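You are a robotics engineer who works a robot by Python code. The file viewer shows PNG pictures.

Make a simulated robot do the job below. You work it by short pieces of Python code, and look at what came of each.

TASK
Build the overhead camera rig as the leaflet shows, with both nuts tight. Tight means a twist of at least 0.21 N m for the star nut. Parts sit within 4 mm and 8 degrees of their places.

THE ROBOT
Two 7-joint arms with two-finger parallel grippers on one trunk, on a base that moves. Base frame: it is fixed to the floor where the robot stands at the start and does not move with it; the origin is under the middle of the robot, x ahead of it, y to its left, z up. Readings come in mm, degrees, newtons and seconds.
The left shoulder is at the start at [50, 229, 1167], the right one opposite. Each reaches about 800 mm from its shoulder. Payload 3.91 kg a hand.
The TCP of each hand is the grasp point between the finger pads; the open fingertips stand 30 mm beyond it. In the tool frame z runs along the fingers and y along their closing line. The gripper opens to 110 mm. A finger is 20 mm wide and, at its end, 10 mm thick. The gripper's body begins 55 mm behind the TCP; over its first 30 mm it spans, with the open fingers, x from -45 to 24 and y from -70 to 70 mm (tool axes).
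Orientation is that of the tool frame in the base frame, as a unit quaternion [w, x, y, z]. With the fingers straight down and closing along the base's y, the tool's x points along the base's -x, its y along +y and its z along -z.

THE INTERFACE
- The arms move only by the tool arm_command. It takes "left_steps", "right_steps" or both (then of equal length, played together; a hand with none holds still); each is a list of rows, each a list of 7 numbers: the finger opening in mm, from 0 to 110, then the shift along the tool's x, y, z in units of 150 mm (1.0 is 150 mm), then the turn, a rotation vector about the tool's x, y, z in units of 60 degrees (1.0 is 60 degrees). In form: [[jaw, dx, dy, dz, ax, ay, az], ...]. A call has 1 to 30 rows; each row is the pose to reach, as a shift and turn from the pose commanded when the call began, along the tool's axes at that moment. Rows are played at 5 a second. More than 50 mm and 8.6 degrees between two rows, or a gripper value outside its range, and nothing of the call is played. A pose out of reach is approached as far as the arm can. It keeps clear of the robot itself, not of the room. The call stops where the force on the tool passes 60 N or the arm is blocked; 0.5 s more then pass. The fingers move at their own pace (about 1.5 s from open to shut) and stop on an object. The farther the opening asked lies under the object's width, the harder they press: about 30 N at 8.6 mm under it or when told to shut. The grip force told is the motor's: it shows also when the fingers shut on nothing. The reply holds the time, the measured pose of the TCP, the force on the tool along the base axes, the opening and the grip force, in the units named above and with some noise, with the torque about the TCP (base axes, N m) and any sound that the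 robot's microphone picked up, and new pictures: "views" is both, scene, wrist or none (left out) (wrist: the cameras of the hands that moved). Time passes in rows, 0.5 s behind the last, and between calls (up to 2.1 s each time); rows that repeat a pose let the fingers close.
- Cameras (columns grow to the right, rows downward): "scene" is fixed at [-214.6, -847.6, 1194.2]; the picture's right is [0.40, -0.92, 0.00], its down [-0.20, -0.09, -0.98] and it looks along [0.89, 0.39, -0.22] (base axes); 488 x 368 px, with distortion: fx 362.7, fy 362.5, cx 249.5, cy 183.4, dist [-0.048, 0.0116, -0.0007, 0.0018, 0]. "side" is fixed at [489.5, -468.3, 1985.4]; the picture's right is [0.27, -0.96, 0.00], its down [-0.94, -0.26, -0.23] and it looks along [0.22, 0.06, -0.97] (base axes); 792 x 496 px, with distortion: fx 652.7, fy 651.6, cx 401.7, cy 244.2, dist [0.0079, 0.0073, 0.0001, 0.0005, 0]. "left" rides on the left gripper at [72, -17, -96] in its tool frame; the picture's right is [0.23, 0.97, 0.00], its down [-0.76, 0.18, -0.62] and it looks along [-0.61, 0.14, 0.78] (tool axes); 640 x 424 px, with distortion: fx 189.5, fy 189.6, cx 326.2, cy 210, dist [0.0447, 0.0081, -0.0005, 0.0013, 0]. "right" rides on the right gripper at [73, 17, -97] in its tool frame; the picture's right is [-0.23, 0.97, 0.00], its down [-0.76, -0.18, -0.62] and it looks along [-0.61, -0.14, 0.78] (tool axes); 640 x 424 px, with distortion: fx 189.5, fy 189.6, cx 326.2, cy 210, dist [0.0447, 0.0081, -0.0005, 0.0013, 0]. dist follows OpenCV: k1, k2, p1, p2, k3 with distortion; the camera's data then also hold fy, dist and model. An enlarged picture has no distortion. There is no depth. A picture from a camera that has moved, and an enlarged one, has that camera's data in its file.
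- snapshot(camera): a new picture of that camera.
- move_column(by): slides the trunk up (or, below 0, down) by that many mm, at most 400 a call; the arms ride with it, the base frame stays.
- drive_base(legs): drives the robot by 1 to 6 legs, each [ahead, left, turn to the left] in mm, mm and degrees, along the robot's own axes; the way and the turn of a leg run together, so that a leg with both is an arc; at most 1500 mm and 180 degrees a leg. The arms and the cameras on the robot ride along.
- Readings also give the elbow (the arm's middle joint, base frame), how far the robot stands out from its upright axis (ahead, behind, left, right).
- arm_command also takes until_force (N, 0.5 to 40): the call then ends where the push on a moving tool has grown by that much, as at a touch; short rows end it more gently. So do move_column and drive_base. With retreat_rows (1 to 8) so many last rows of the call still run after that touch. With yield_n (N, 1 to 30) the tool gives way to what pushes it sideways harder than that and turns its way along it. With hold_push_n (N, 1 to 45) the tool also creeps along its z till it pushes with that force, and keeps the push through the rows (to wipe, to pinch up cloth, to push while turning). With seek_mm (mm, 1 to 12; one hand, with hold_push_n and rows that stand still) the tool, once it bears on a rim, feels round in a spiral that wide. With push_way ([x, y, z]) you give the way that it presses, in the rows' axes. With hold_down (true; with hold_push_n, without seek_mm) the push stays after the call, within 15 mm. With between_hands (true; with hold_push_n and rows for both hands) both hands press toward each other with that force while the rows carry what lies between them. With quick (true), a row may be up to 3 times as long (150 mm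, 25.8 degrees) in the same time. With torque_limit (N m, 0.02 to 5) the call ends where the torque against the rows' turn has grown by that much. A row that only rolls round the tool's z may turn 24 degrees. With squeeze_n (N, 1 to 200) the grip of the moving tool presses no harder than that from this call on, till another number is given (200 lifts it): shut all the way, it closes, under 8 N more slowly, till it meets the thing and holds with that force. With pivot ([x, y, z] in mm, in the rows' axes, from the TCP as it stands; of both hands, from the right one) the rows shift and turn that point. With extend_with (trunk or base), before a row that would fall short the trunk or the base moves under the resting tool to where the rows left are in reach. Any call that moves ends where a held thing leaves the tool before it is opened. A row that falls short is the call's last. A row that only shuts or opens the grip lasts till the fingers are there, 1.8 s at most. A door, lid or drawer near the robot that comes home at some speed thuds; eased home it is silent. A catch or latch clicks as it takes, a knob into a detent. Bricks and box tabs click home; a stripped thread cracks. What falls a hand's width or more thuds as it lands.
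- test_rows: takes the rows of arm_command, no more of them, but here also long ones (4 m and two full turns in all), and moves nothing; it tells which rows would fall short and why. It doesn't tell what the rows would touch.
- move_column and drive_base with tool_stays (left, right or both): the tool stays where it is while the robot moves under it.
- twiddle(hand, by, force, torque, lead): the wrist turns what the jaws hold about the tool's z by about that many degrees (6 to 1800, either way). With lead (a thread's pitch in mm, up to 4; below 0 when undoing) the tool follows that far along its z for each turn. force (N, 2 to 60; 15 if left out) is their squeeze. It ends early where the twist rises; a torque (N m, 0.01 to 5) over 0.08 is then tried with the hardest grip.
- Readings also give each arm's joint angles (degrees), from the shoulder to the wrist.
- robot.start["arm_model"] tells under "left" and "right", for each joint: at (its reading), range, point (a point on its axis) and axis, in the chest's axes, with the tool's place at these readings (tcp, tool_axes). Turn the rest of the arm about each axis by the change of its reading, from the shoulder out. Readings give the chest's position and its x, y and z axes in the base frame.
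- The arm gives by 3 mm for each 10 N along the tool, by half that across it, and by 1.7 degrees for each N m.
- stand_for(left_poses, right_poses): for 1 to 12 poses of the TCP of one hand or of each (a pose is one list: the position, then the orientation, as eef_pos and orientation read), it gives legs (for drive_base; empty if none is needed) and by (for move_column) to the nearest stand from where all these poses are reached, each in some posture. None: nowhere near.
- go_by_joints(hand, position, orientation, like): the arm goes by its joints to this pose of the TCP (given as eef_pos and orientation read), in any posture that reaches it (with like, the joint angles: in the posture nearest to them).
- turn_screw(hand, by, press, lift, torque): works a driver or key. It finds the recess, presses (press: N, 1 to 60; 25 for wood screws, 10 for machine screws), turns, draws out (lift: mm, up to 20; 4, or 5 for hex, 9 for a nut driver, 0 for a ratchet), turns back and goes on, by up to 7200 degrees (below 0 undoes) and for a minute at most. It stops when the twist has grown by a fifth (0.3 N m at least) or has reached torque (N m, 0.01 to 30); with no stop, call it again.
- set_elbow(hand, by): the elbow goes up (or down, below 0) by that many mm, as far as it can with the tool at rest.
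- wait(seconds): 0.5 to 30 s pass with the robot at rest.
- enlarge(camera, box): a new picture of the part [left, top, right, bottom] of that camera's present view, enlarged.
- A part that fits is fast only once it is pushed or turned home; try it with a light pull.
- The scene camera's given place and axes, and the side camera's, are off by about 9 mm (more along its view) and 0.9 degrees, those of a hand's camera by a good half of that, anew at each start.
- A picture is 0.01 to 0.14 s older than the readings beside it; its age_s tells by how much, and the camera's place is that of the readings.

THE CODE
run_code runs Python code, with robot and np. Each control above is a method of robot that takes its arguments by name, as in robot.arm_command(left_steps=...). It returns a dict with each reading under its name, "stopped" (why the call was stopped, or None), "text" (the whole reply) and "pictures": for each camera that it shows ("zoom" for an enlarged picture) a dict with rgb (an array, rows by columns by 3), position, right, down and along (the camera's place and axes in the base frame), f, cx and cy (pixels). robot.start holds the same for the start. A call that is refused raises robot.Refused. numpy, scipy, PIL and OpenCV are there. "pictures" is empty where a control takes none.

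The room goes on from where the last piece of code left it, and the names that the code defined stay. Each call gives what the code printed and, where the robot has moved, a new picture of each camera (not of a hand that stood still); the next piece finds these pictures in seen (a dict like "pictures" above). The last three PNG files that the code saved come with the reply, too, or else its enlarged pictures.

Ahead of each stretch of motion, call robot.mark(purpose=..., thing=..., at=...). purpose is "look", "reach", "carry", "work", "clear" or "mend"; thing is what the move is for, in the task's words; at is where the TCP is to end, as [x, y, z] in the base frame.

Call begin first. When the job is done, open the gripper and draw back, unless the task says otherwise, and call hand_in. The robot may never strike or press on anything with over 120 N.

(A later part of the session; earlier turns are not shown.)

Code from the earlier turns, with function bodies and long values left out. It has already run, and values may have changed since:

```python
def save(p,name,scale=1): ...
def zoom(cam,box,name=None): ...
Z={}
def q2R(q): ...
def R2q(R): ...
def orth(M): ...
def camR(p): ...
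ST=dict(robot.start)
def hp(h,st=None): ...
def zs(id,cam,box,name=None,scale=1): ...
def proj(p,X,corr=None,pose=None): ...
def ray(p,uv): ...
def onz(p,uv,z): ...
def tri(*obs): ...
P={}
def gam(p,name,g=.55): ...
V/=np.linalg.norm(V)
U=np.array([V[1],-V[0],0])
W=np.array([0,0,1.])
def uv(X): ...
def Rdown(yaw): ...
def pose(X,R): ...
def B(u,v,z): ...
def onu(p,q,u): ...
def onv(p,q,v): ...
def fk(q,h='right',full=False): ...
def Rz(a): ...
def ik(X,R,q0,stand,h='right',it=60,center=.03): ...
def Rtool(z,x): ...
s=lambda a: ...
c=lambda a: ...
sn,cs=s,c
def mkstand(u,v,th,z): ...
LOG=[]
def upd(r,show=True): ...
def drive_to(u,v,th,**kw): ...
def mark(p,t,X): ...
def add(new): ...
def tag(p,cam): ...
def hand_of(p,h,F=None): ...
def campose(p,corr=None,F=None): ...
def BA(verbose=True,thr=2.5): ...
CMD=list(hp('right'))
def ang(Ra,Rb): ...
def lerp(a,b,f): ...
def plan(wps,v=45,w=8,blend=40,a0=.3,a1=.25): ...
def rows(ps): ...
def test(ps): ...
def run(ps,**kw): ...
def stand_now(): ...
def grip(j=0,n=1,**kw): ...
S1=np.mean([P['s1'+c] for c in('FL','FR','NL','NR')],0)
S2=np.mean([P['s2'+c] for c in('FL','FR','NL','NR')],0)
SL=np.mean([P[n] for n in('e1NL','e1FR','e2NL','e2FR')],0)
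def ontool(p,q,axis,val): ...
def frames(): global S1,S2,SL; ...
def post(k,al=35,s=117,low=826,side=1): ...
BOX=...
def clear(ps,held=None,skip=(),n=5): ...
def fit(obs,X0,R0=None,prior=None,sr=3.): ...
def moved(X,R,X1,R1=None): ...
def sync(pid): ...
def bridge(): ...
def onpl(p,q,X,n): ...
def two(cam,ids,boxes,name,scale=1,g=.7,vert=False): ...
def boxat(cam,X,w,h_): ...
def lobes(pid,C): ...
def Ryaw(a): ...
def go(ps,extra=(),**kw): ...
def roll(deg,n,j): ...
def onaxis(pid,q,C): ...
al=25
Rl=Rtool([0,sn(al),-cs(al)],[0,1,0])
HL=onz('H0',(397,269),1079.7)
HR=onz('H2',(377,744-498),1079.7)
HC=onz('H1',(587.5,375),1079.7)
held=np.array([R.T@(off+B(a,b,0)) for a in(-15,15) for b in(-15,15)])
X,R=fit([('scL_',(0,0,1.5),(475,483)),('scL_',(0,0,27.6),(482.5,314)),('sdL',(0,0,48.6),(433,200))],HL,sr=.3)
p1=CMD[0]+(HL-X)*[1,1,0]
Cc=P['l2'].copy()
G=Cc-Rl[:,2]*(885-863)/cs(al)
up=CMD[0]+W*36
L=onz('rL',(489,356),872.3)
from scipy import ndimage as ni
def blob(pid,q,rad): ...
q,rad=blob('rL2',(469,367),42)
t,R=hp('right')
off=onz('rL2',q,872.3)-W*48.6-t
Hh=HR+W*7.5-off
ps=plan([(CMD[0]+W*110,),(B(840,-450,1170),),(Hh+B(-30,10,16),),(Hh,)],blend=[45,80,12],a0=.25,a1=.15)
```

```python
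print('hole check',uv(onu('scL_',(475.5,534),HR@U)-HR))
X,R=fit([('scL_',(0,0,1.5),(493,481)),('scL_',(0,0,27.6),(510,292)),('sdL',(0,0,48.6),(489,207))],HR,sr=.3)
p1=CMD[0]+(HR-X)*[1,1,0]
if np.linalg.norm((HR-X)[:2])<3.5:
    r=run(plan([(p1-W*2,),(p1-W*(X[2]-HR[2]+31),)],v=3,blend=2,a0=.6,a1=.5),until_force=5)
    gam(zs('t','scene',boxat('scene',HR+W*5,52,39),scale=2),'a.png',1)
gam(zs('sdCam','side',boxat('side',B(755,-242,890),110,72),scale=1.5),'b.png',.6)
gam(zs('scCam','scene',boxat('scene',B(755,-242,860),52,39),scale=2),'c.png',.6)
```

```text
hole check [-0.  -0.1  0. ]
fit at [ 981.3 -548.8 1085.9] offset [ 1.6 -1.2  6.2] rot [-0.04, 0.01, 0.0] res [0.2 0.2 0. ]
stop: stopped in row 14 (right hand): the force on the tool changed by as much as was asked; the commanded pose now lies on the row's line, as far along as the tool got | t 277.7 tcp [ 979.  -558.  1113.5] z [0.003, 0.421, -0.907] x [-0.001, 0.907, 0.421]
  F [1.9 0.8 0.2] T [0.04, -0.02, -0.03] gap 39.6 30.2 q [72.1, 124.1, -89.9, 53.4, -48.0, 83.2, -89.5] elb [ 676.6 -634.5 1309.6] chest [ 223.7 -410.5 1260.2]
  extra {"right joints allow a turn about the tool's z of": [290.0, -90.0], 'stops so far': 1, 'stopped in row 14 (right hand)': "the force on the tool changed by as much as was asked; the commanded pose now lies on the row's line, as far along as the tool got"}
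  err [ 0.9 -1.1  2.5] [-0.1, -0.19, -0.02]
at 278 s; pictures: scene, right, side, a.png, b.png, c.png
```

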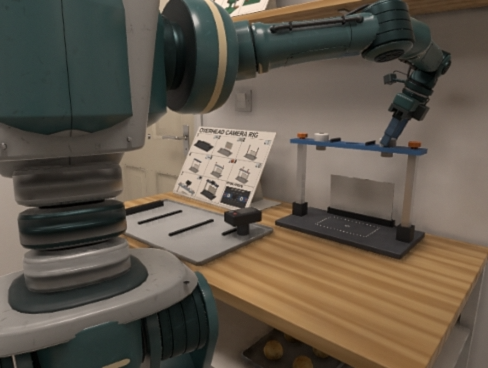

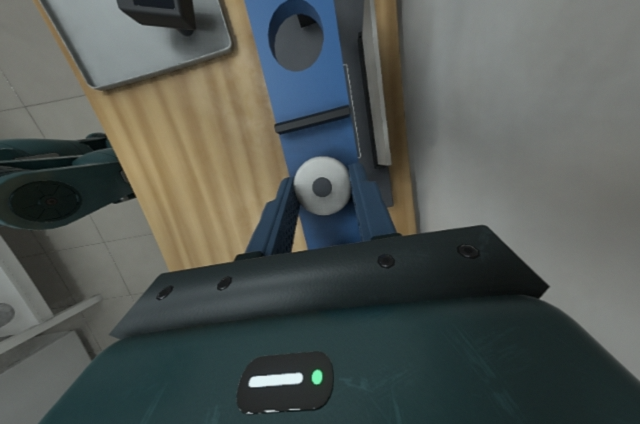

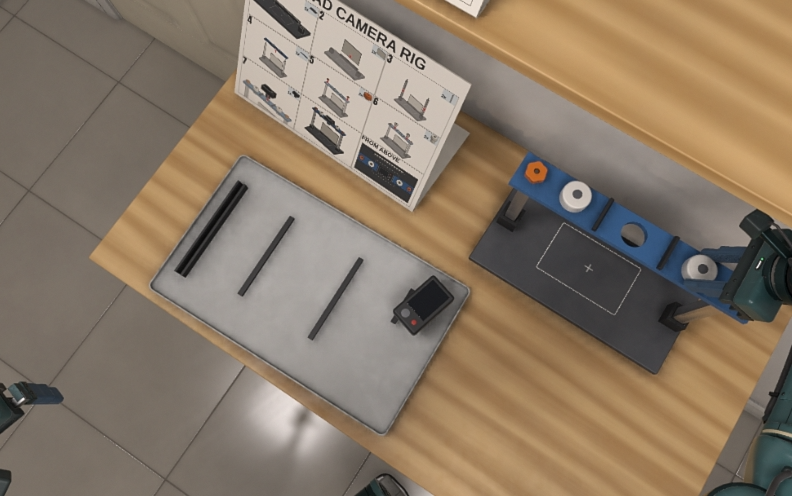

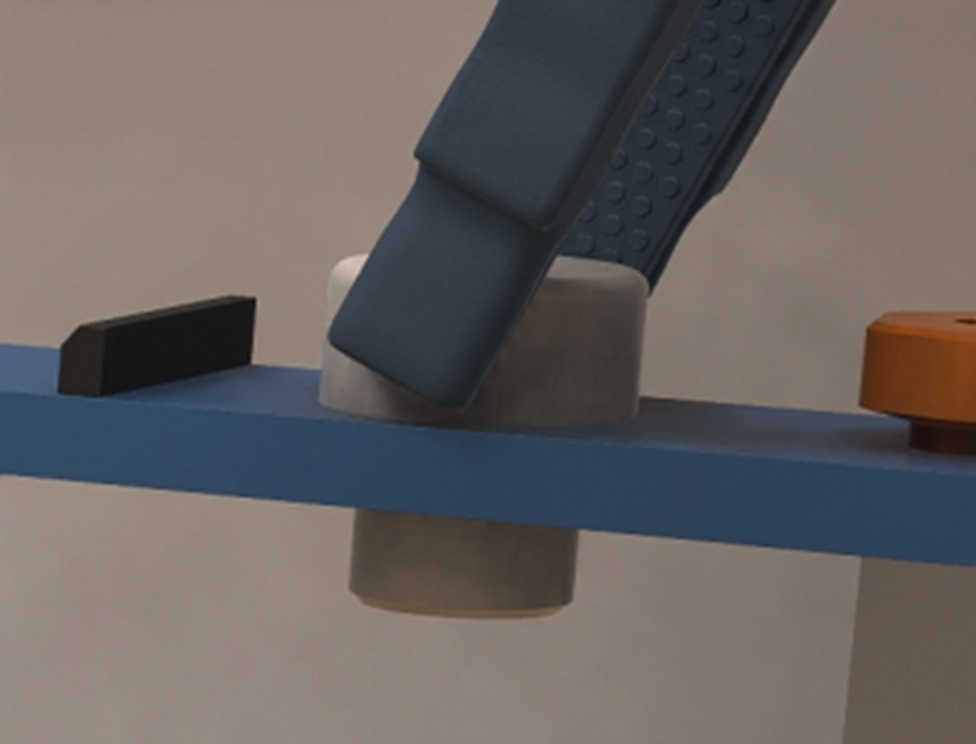

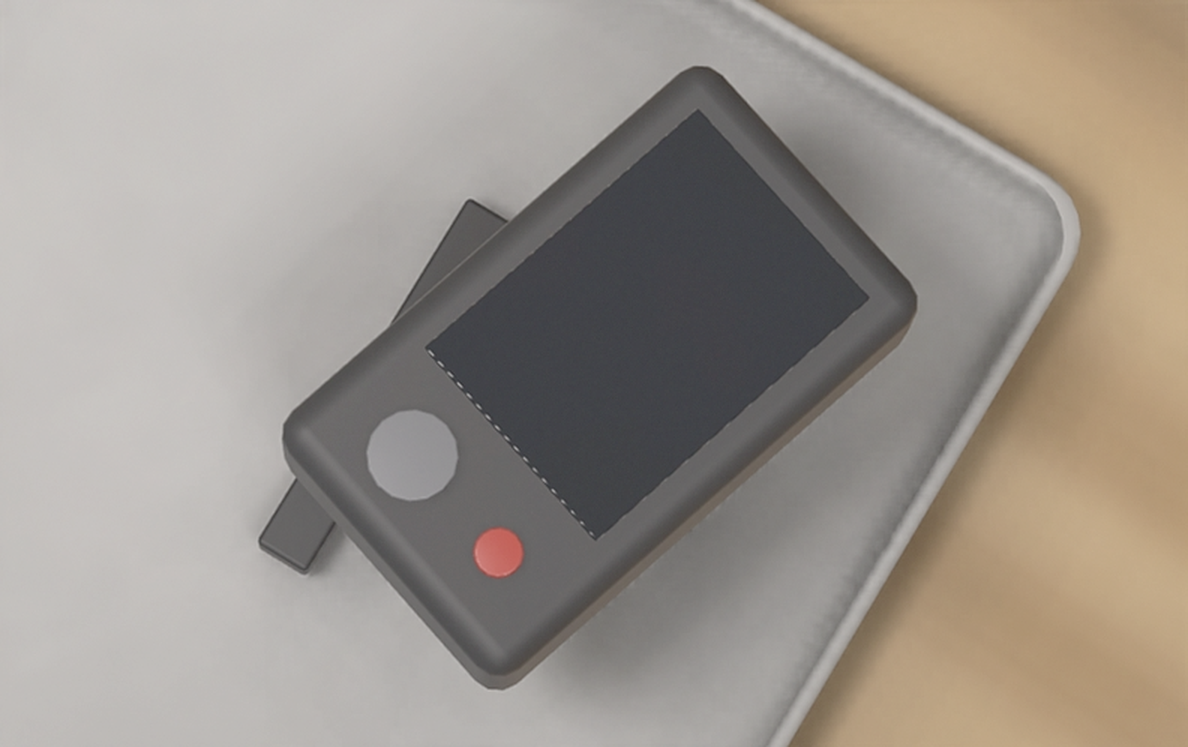

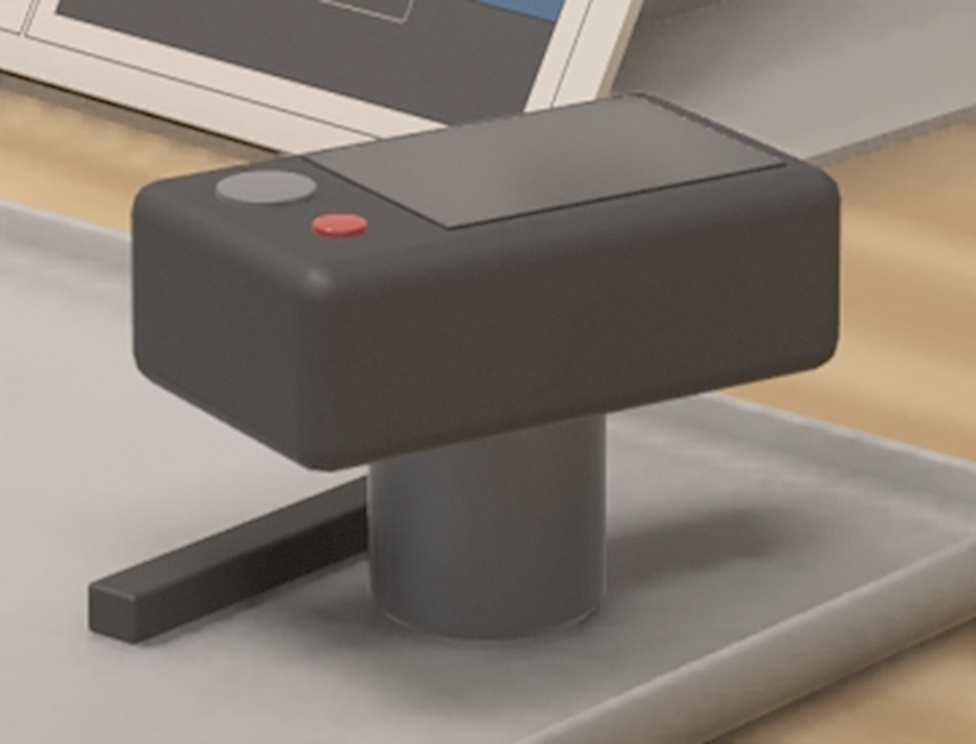

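```python
zt=P['scrNR'][2];sc=[onz('sdCam',q,zt) for q in[(426,348),(699,109),(869,298),(595,541)]]
a=sc[1]+sc[2]-sc[0]-sc[3];a/=np.linalg.norm(a);b=np.cross(W,a);c0=np.mean(sc,0)
ends=[(onz('sdCam',(820,183),zt-4)-c0)@a,(onz('sdCam',(385,578),863)-c0)@a];sides=[(onz('sdCam',(490,240),zt-4)-c0)@b,(onz('sdCam',(710,521),863)-c0)@b]
CC=c0+a*np.mean(ends);print(zt,ends,sides,uv(CC),np.degrees(np.arctan2(a@V,a@U)))
A,B_=[onaxis('scCam',q,CC) for q in((370,592),(606,588))];print('lens',np.linalg.norm(A-B_),uv((A+B_)/2))
RC0=np.array([-b,a,W]).T
CM={n:RC0.T@(X-CC) for n,X in zip(('sNL','sFL','sFR','sNR','red','grey'),sc+[P['red'],P['grey']])}
Rg=Rtool(uv(a*sn(al)-W*cs(al)),uv(a));Cc=CC.copy();Cc[2]=879;G=Cc-Rg[:,2]*(898.5-879)/cs(al)
BOX['l2']=([958,-569,1050],[1001,-526,1101])
up=CMD[0]+W*35
mark('clear','lamp',up)
r=run([(CMD[0]+W*.5,CMD[1],56),(CMD[0]+W*1,CMD[1],56)])
ps=plan([(up,Rl,56),(up+B(-100,25,0),lerp((up,Rl,0),(up,Rg,0),.15)[1],70),(G+W*100+B(10,-15,0),Rg,70),(G+W*36,Rg,70)],blend=[10,70,60],a0=.25,a1=.2);clear(ps[2:])
mark('reach','camera',G)
r=go(ps,[(G,Rg,70)])
gam(zs('rCam','right',[220,70,430,250],scale=1.5),'a.png',.7)
```

```text
891.4978125727131 [np.float64(37.29281015455111), np.float64(-57.44653402136191)] [np.float64(27.692863157474832), np.float64(-28.938569178721135)] [ 756.5 -241.7  891.5] -15.500744322516832
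lens 35.812841785115396 [ 756.6 -241.8  825.3]
stop: None | t 278.5 tcp [ 977.7 -557.  1114.1] z [0.003, 0.421, -0.907] x [-0.001, 0.907, 0.421]
  F [ 1.1 -0.1 -0.3] T [0.0, 0.03, 0.01] gap 55.7 0.0 q [71.9, 124.1, -89.8, 53.4, -47.9, 83.3, -89.4] elb [ 678.5 -637.2 1308.4] chest [ 223.7 -410.5 1260.2]
  extra {"right joints allow a turn about the tool's z of": [290.0, -90.0], 'stops so far': 1}
  err [-1.3  0.9 -0.4] [0.0, 0.0, 0.0]
clear [(10, 'campart', 16, 0), (16, 'l2', 0, 1), (37, 'bridge', 0, 1), (41, 'rib2', 1, 3), (54, 'p2', 0, 1)]
stop: None | t 284.3 tcp [ 745.9 -238.8  936.1] z [0.404, -0.11, -0.908] x [0.874, -0.245, 0.419]
  F [-0.  -0.5 -0.3] T [-0.01, 0.04, 0.02] gap 69.9 0.0 q [97.0, 85.5, -129.8, 121.9, -127.1, 79.6, 137.5] elb [ 763.5 -463.8 1252.9] chest [ 223.7 -410.6 1260.5]
  extra {"right joints allow a turn about the tool's z of": [30.0, -310.0], 'stops so far': 1}
  err [-1.9  0.5  1.6] [0.2, 0.17, -0.07]
at 284 s; pictures: scene, right, side, a.png
```

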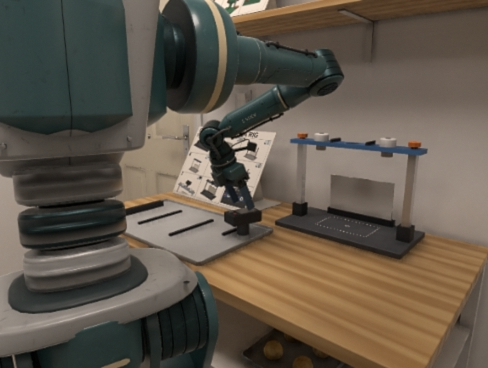

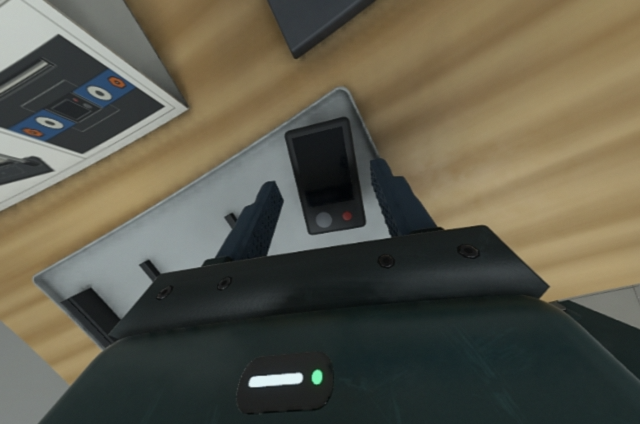

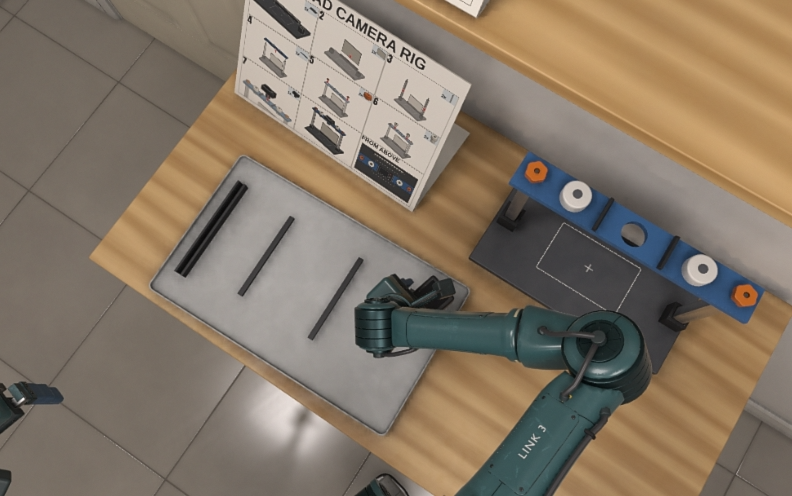

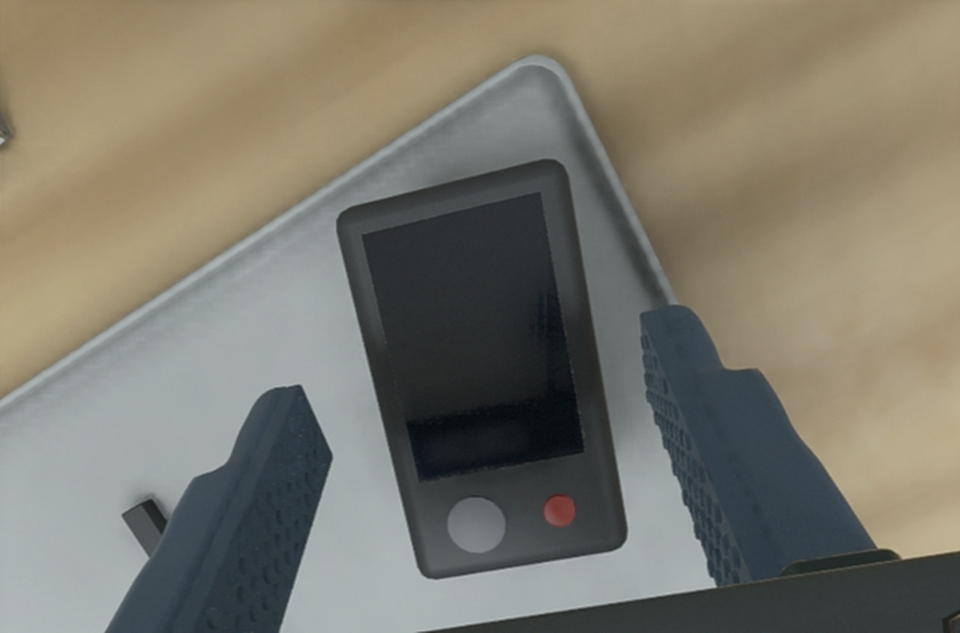

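```python
d=np.mean([onz('rCam',q,X[2])-X for q,X in[((362,234),sc[1]),((540,191),sc[2]),((584,452),sc[3]),((419,483),sc[0]),((476,524.5),P['grey']),((559.5,510.5),P['red'])]],0);print(uv(d))
t,R=hp('right');CMD[0]=(CMD[0]+t)/2
r=go(plan([(G+d,Rg,70)],v=14,a0=.5,a1=.3))
r=grip(0);gam(zs('rCam2','right',[220,70,430,250],scale=1.5),'a.png',.7)
t,R=hp('right');lens=R.T@(CC+d-W*67.8-t);lens[1]=0;print(lens)
held=np.array([lens+R.T@(a*i+b*j) for i in(-18,18) for j in(-18,18)]+[lens+R.T@(a*i+b*j+W*36) for i in(-48,48) for j in(-28,28)])
Rp=Rz(-.23)@Rl
Hh=HC+W*7.5-Rp@lens
mid=lerp((G,Rg,0),(G,Rp,0),.85)[1]
ps=plan([(CMD[0]+W*80,Rg),(B(850,-410,1182),mid),(Hh+B(-35,3,12),Rp),(Hh,Rp)],v=40,w=7.5,blend=[45,80,12],a0=.2,a1=.15);clear(ps[1:],held,skip=('campart',),n=7);test(ps+[(Hh-W*45,Rp,0)])
```

```text
[ 0.4 -0.   0. ]
stop: None | t 285.8 tcp [ 746.9 -238.9  898.5] z [0.404, -0.11, -0.908] x [0.874, -0.245, 0.419]
  F [0.2 0.1 0.6] T [0.02, 0.05, -0.03] gap 69.9 0.1 q [84.6, 81.8, -123.9, 117.7, -130.1, 74.4, 141.0] elb [ 767.  -446.3 1244. ] chest [ 224.7 -410.5 1261.9]
  extra {"right joints allow a turn about the tool's z of": [30.0, -310.0], 'stops so far': 1}
  err [-1.3  0.4  0. ] [0.2, 0.17, -0.07]
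stop: None | t 286.8 tcp [ 746.9 -239.   898.5] z [0.404, -0.11, -0.908] x [0.874, -0.245, 0.419]
  F [-0.7 -1.5  0.2] T [-0.0, -0.02, 0.03] gap 55.7 30.3 q [84.6, 81.8, -123.9, 117.7, -130.1, 74.4, 141.0] elb [ 767.  -446.3 1244. ] chest [ 224.7 -410.4 1261.8]
  extra {'left_mean force': [-0.02, -0.03, -0.09], 'right_mean force': [0.25, 0.12, 0.04], "right joints allow a turn about the tool's z of": [30.0, -310.0], 'stops so far': 1}
  err [-1.3  0.3  0. ] [0.2, 0.17, -0.07]
[-21.9   0.   72.3]
clear [(7, 'bridge', 20, 27), (11, 'table', 0, 27), (19, 'rib1', 16, 28), (29, 'rib2', 20, 26), (31, 'shelf', 16, 25), (37, 'l2', 20, 30), (38, 'l1', 20, 33)]
23 rows: every row is in reach
at 287 s; pictures: scene, right, side, a.png
```

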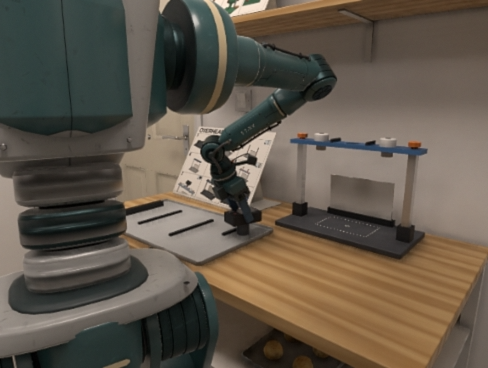

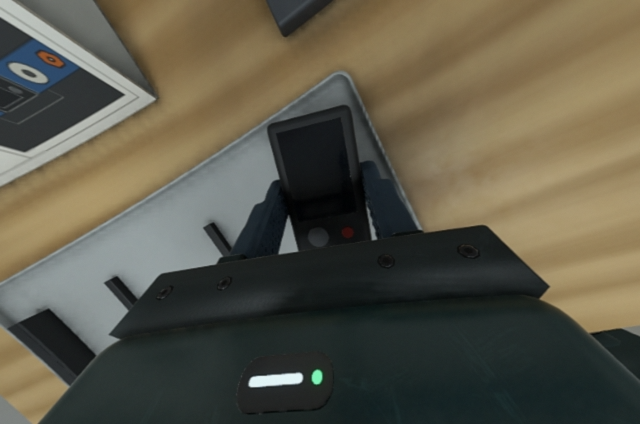

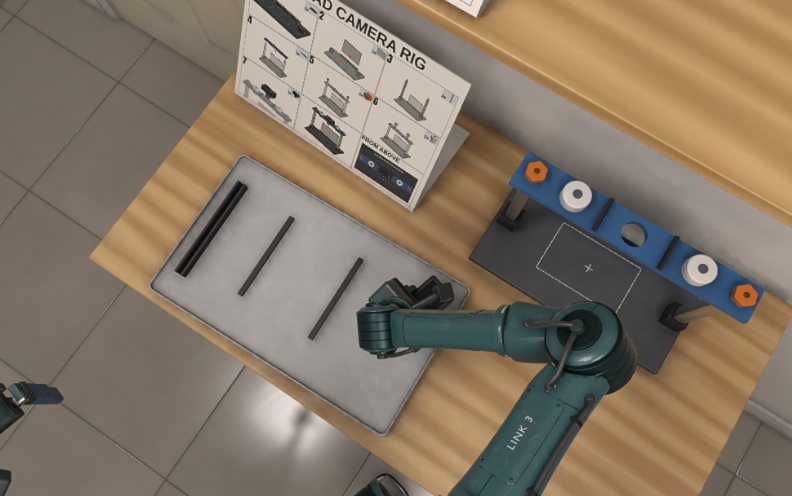

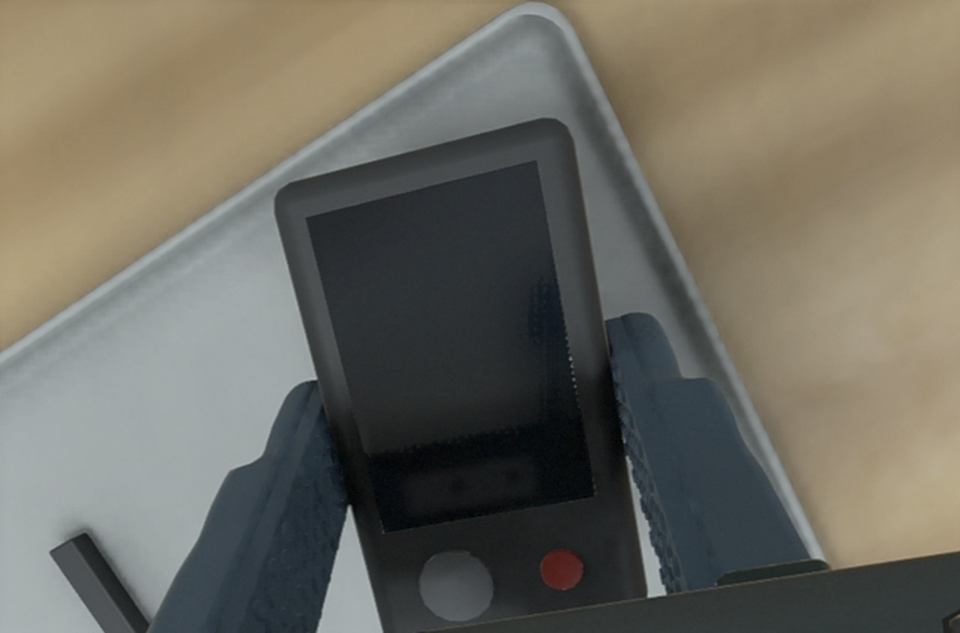

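```python
mark('carry','camera',Hh-W*43)
r=run(ps)
gam(zs('scK','scene',boxat('scene',HC+W*30,64,48),scale=2),'a.png',.7)
gam(zs('rCam3','right',[220,70,430,250],scale=1.5),'b.png',.7)
gam(zs('sdK','side',boxat('side',HC+W*50,130,90),scale=1.5),'c.png',.6)
```

```text
stop: None | t 291.7 tcp [ 979.1 -459.  1161.7] z [-0.001, 0.42, -0.907] x [0.007, 0.907, 0.42]
  F [ 0.5 -1.  -2.6] T [-0.04, -0.0, 0.01] gap 55.7 29.8 q [94.8, 117.5, -75.1, 64.2, -77.2, 96.7, -65.1] elb [ 698.1 -617.9 1253.2] chest [ 225.  -409.6 1259. ]
  extra {"right joints allow a turn about the tool's z of": [240.0, -100.0], 'stops so far': 1}
  err [-0.1  1.  -0.3] [-0.14, 0.21, -0.13]
at 292 s; pictures: scene, right, side, a.png, b.png, c.png
```

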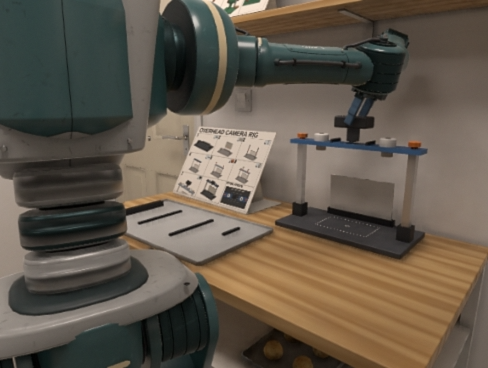

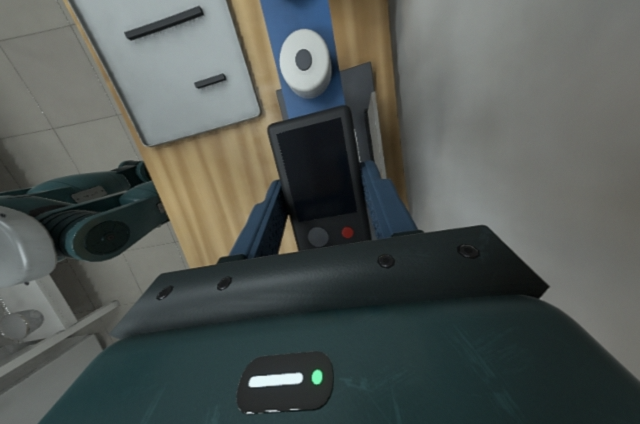

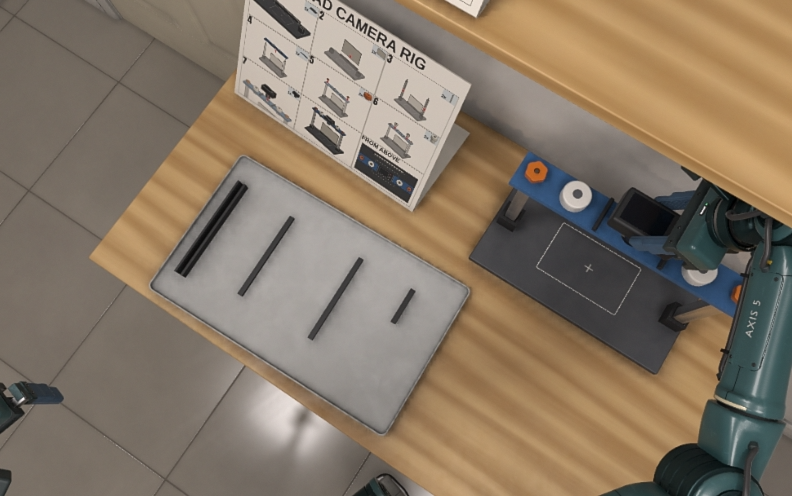

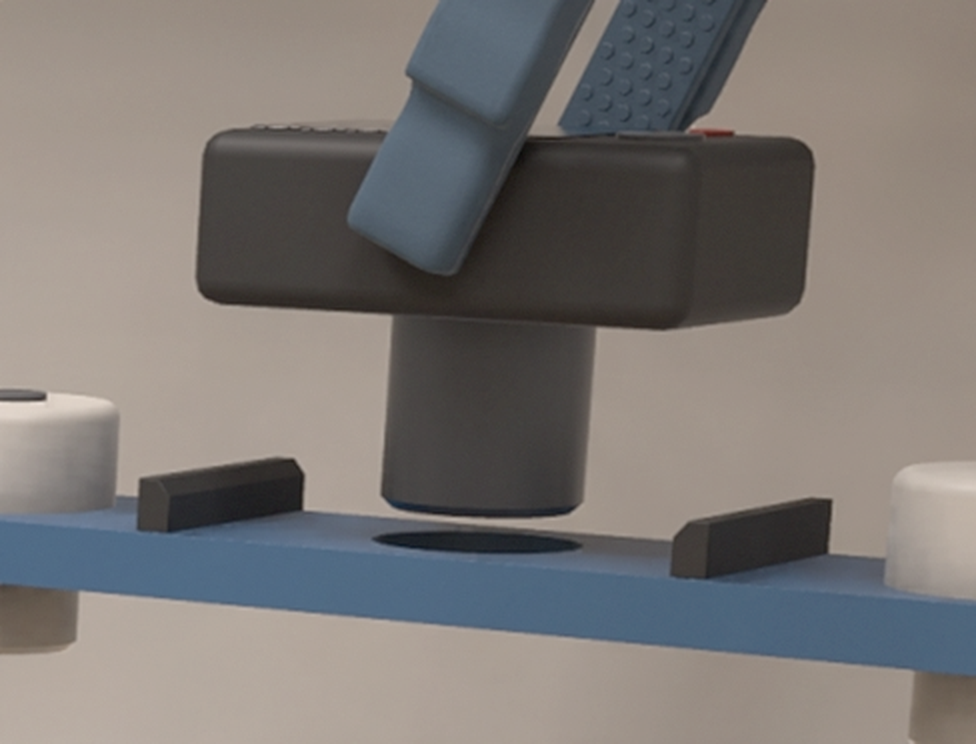

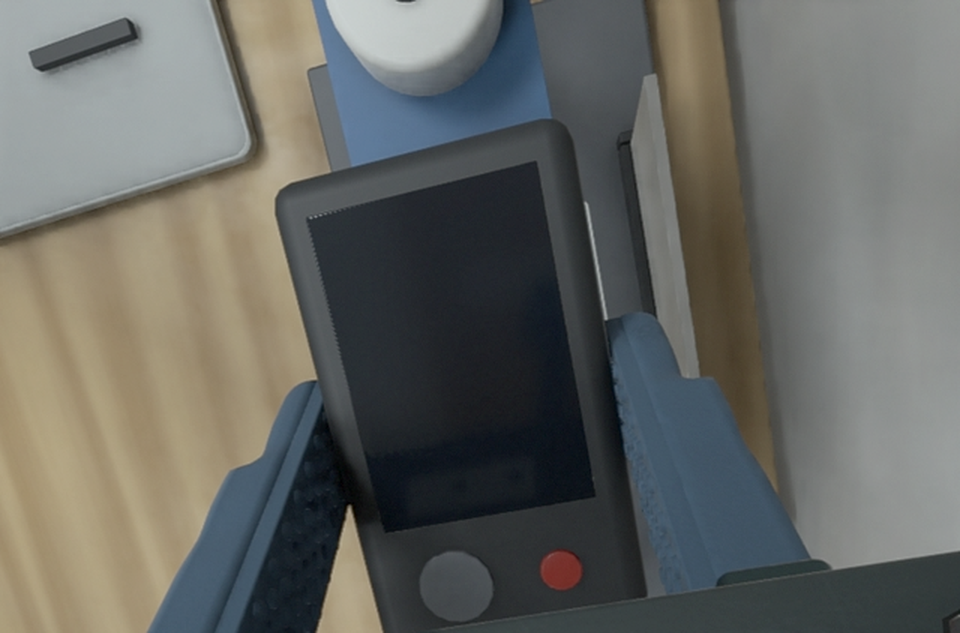

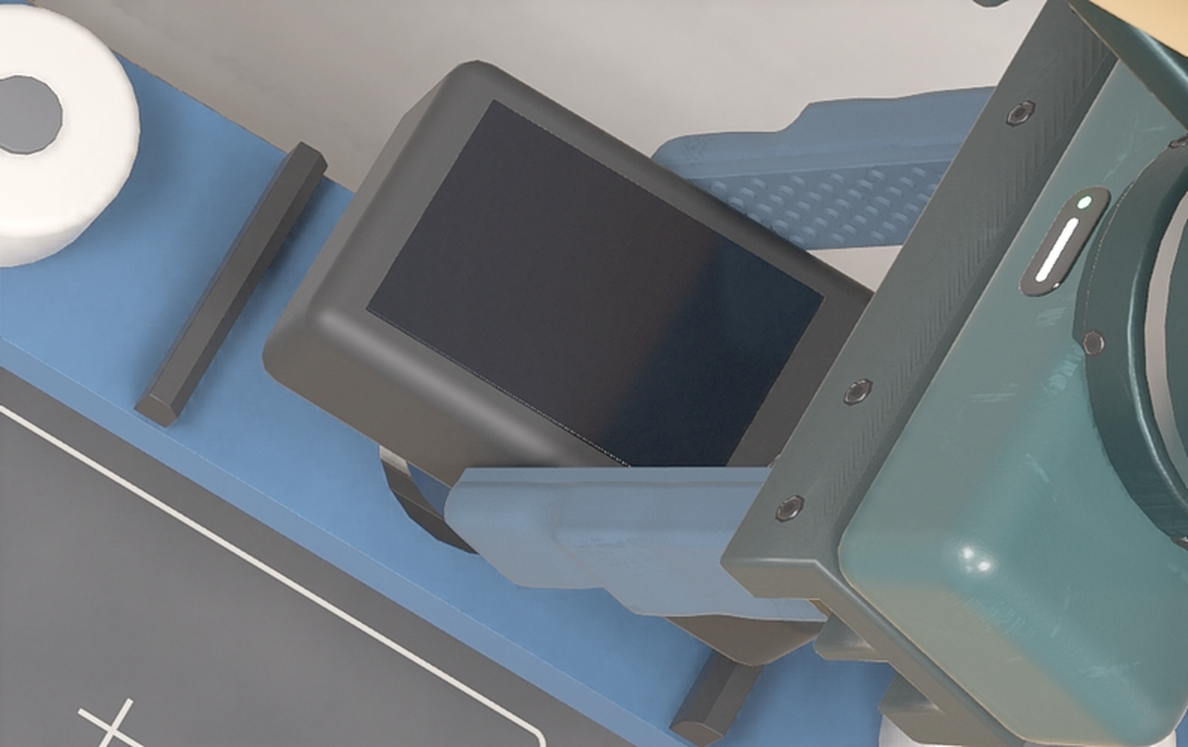

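```python
print('hole check',uv(onu('scK',(477,542),HC@U)-HC))
zz=np.array([0,0,67.8])
X,R=fit([('scK',(0,0,2),(483,497)),('scK',CM['red']+zz,(712,131)),('sdK',CM['sFL']+zz,(367,308)),('sdK',CM['sFR']+zz,(494,99)),('sdK',CM['sNR']+zz,(825,297))],HC,sr=.5)
p1=CMD[0]+(HC-X)*[1,1,0]
if np.linalg.norm((HC-X)[:2])<3.5:
    r=run(plan([(p1-W*2,),(p1-W*(X[2]-HC[2]+38.5),)],v=3.5,blend=2,a0=.6,a1=.5),until_force=7)
    gam(zs('t','scene',boxat('scene',HC+W*0,64,48),scale=2),'a.png',.7)
    gam(zs('t','right',[220,20,430,250],scale=1.5),'b.png',.7)
```

```text
hole check [ 0.  -0.2  0.2]
fit at [ 979.3 -450.  1086.2] offset [ 0.1 -0.7  6.5] rot [-0.07, -0.07, -0.2] res [0.  0.2 0.  0.1 0.2]
stop: stopped in row 14 (right hand): the force on the tool changed by as much as was asked; the commanded pose now lies on the row's line, as far along as the tool got | t 295.4 tcp [ 977.4 -458.3 1119.7] z [-0.001, 0.42, -0.907] x [0.007, 0.907, 0.42]
  F [-0.2  0.2  1.1] T [-0.08, -0.01, 0.03] gap 55.7 29.3 q [97.1, 119.2, -84.1, 65.7, -75.1, 90.2, -67.0] elb [ 694.1 -628.  1247. ] chest [ 224.9 -409.5 1258.9]
  extra {"right joints allow a turn about the tool's z of": [290.0, -100.0], 'stops so far': 1, 'stopped in row 14 (right hand)': "the force on the tool changed by as much as was asked; the commanded pose now lies on the row's line, as far along as the tool got"}
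  err [-1.7  1.   2.7] [-0.14, 0.21, -0.13]
at 295 s; pictures: scene, right, side, a.png, b.png
```

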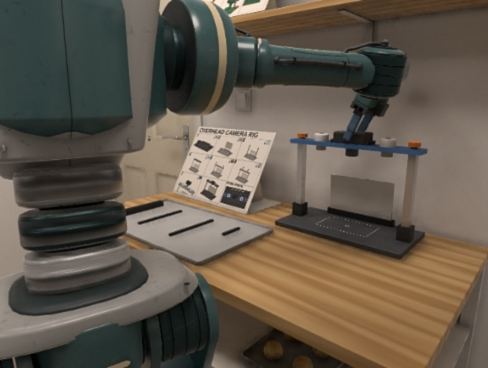

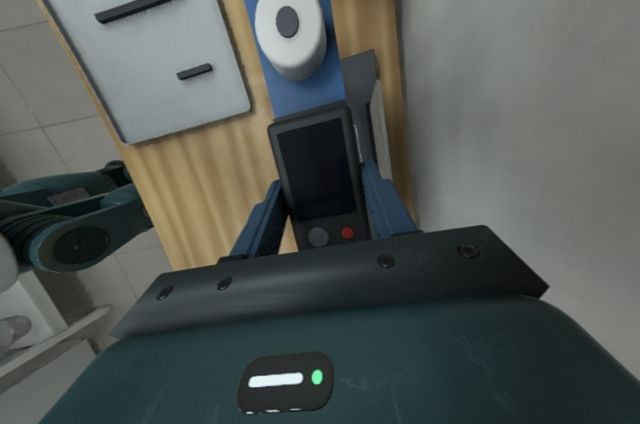

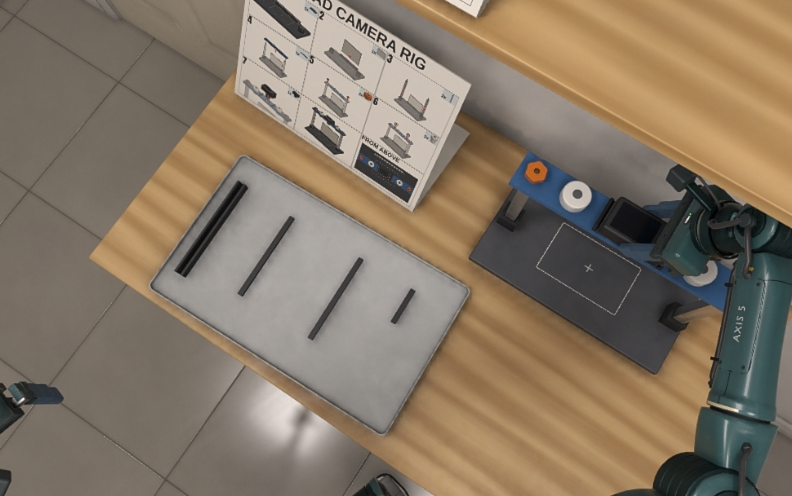

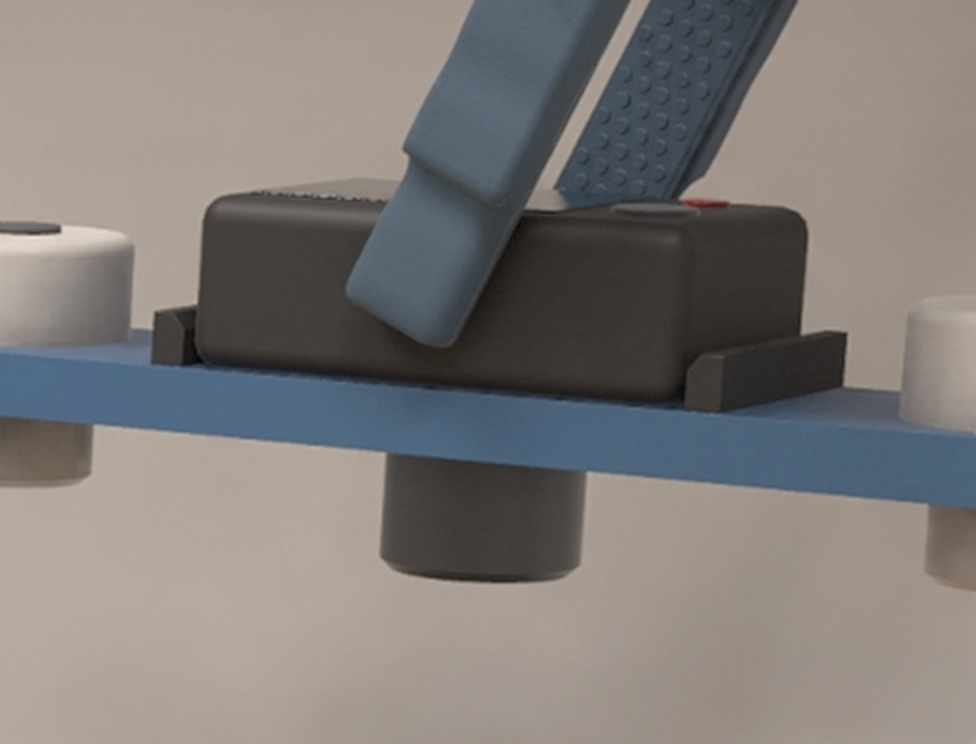

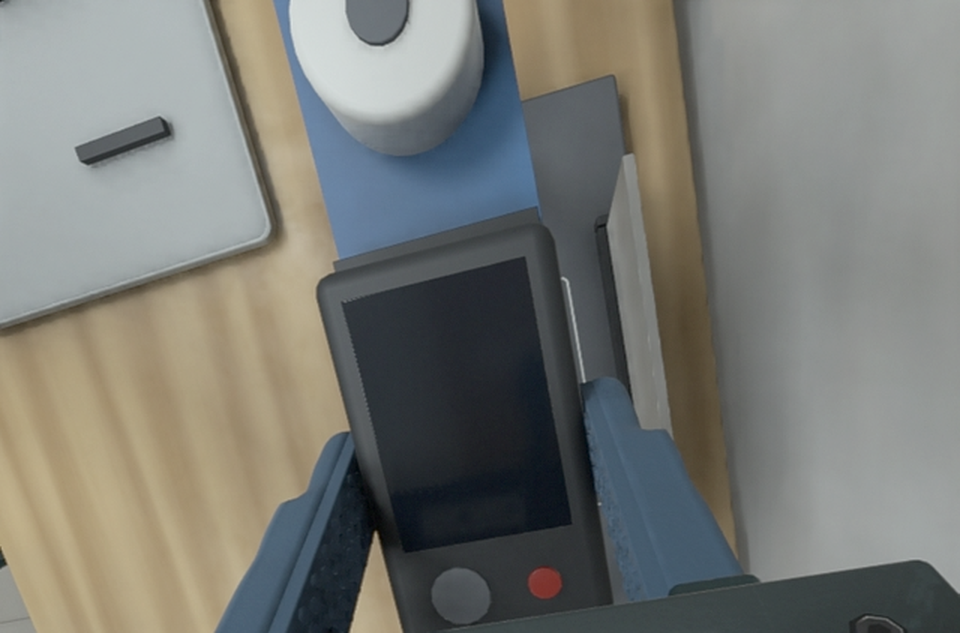

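```python
BOX['campart']=([951,-497,1050],[1008,-402,1114])
up=CMD[0]+W*43;end=B(750,-330,1150);R0=CMD[1]
mark('clear','overhead camera rig',end)
r=run([(CMD[0]+W*.5,R0,72),(CMD[0]+W*1,R0,72)])
ps=plan([(up,R0,72),(up+B(-100,10,0),R0,72),(end,R0,72)],v=35,blend=[10,50],a0=.25,a1=.2);clear(ps[2:])
r=go(ps)
gam(zs('fin','scene',[265,115,440,265],scale=2),'a.png',.8)
gam(zs('fin2','side',[460,140,780,380],scale=1.5),'b.png',.8)
print('base cross',proj(Z['fin'],P['X']),proj(Z['fin2'],P['X']))
two('scene',['k1','k2'],[boxat('scene',P[n]-W*5,44,33) for n in('T1','T2')],'c.png',1.5)
print([ (l['time_s'],k,v) for l in LOG for k,v in l.items() if 'sound' in k or 'heard' in k])
```

```text
stop: None | t 296.1 tcp [ 978.4 -459.1 1119.4] z [-0.001, 0.42, -0.907] x [0.007, 0.907, 0.42]
  F [-0.3 -0.1  0.4] T [0.01, 0.0, 0.01] gap 71.5 0.1 q [97.0, 119.1, -84.1, 65.6, -75.0, 90.2, -67.1] elb [ 694.1 -628.  1247. ] chest [ 224.9 -409.6 1259. ]
  extra {"right joints allow a turn about the tool's z of": [290.0, -100.0], 'stops so far': 1}
  err [ 1.  -0.8 -1.3] [0.0, 0.0, 0.0]
clear [(17, 'campart', 0, 1), (44, 'shelf', 0, 25), (51, 'bridge', 0, 1), (56, 'rib1', 1, 3), (58, 'rib2', 0, 1)]
stop: None | t 299.1 tcp [ 750.8 -331.1 1148.2] z [-0.001, 0.424, -0.906] x [0.004, 0.905, 0.424]
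  F [-0.5 -0.1 -0.1] T [0.02, -0.0, 0.01] gap 71.5 0.0 q [96.1, 134.0, -78.2, 128.8, -74.6, 81.5, -19.0] elb [ 634.1 -674.4 1240.8] chest [ 224.5 -410.3 1256.4]
  extra {"right joints allow a turn about the tool's z of": [210.0, -150.0], 'stops so far': 1}
  err [ 0.8 -1.1 -1.8] [0.25, -0.08, 0.15]
base cross [457.1 547.3] [510.3 398.2]
[]
at 299 s; pictures: scene, right, side, a.png, b.png, c.png
```

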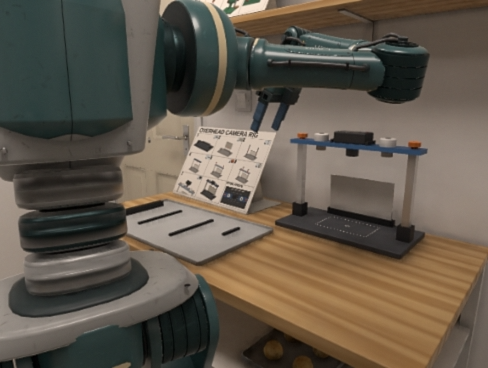

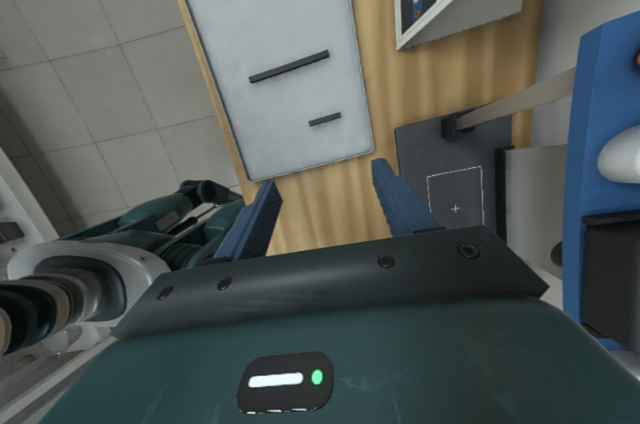

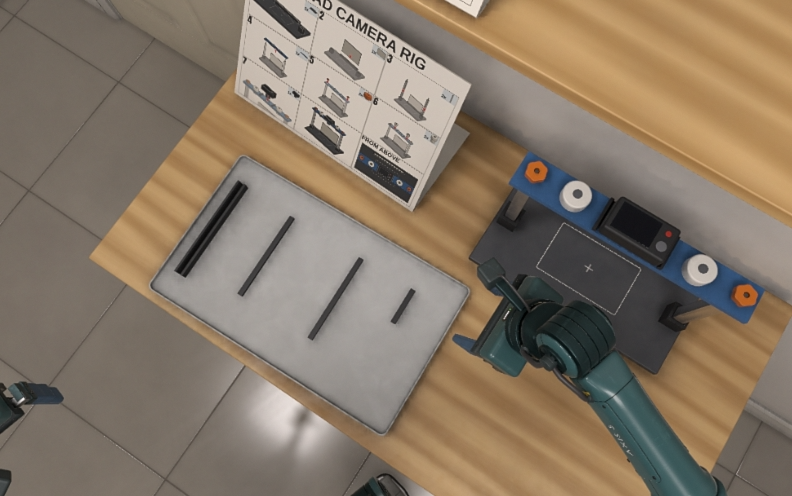

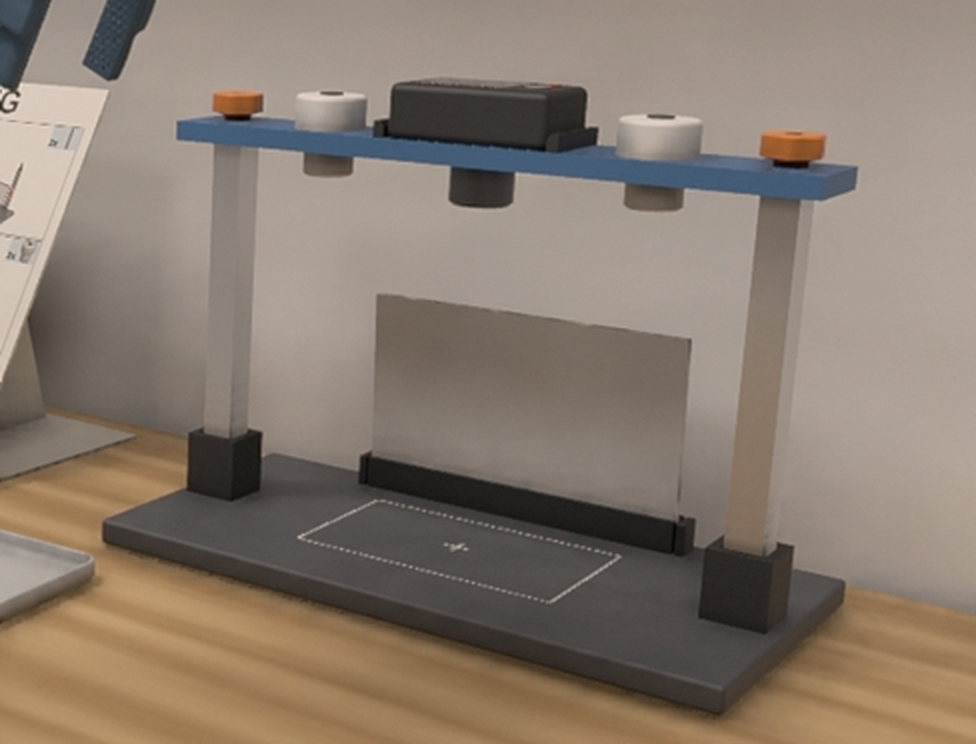

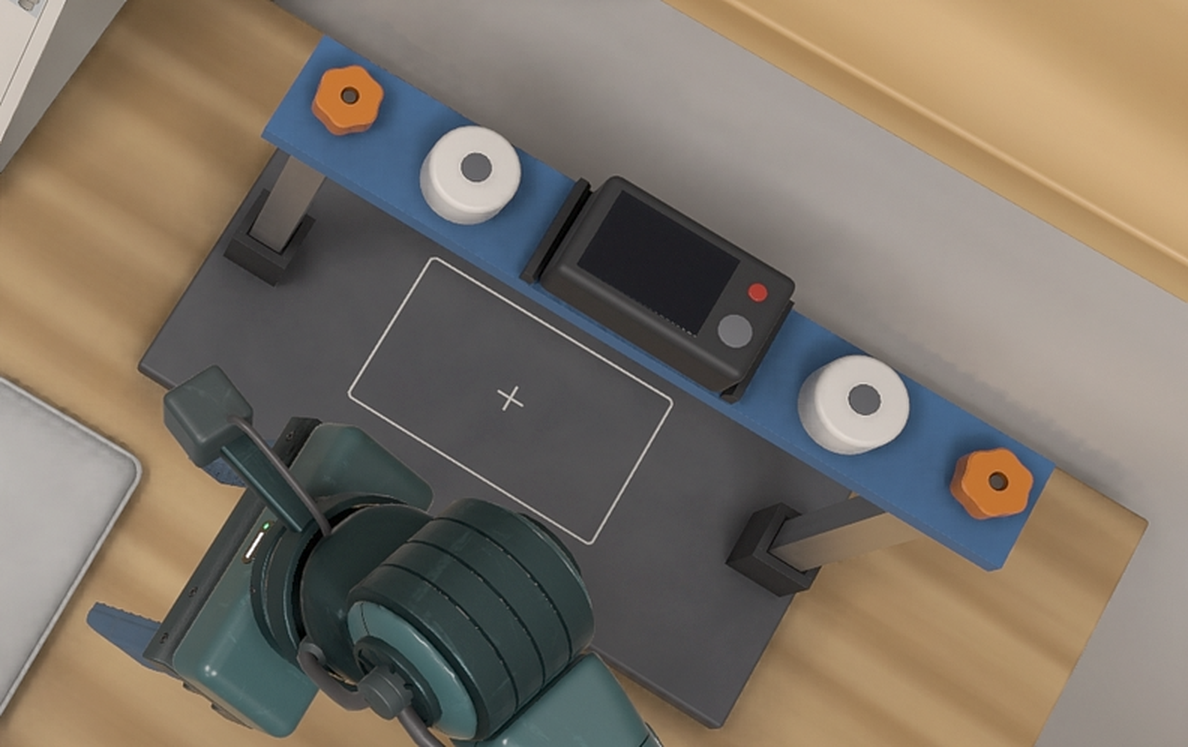

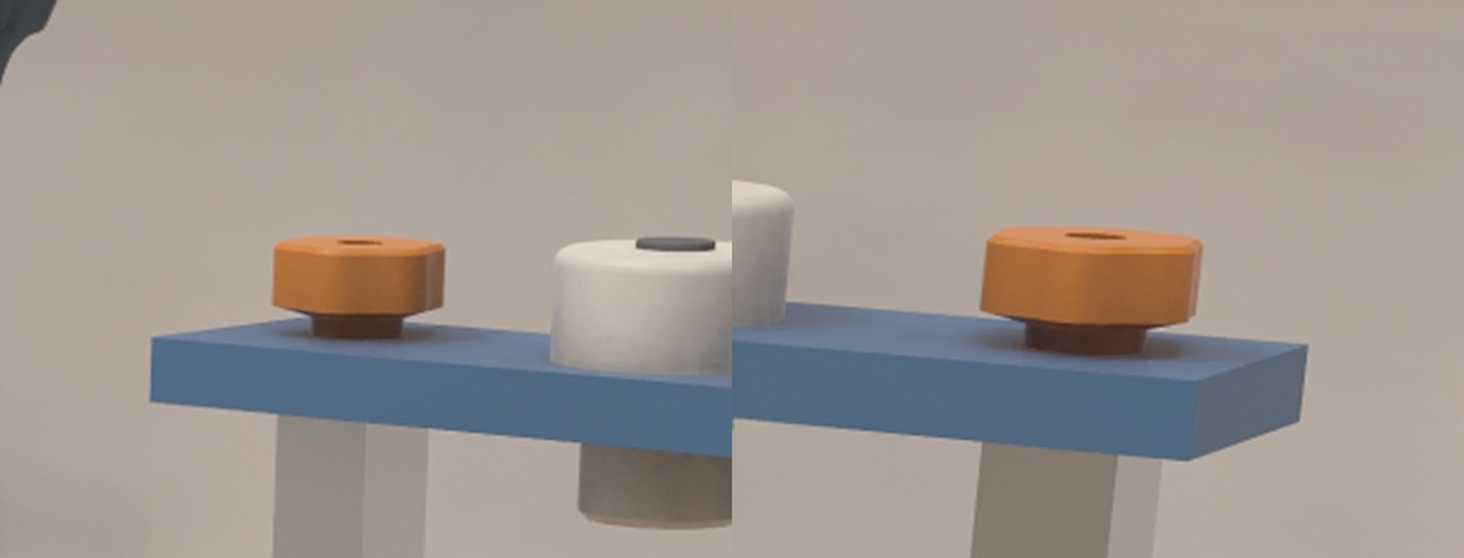

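```python
C0=(S1+S2)/2*[1,1,0]
for n,a,b in[('nut L',(349.5,95),('k1',(360,242))),('nut R',(998,481.5),('k2',(1096-732,235))),('lamp L',(476,167),('k1',(676,240))),('lamp R',(865,399.5),('fin',(661,115))),('red',(757.5,292.5),('fin',(552,85)))]:
    X,e=tri(('fin2',a),b);print(n,uv(X-C0),e)
print('red expected',CM['red'])
print('backdrop TL',uv(tri(('sdQ',(935,343)),('fin',(377,294)))[0]-SL*[1,1,0]))
print('bridge',uv(np.mean([onz('fin2',q,1079.7) for q in[(328,33),(266,123),(1056,467),(1001,566)]],0)-C0))
```

```text
nut L [   0.2  165.6 1096.5] [0.2, 0.2]
nut R [   0.3 -165.  1096.7] [0.2, 0.2]
lamp L [  -0.2   99.5 1100.9] [0.3, 0.3]
lamp R [  -0.7  -97.7 1101.4] [0.1, 0.1]
red [  11.5  -32.2 1112.7] [0.5, 0.5]
red expected [ 11.9 -33.    0.7]
backdrop TL [ -8.8 100.8 967.1]
bridge [   0.9    1.  1079.7]
at 299 s; pictures: none, as the robot has not moved
```

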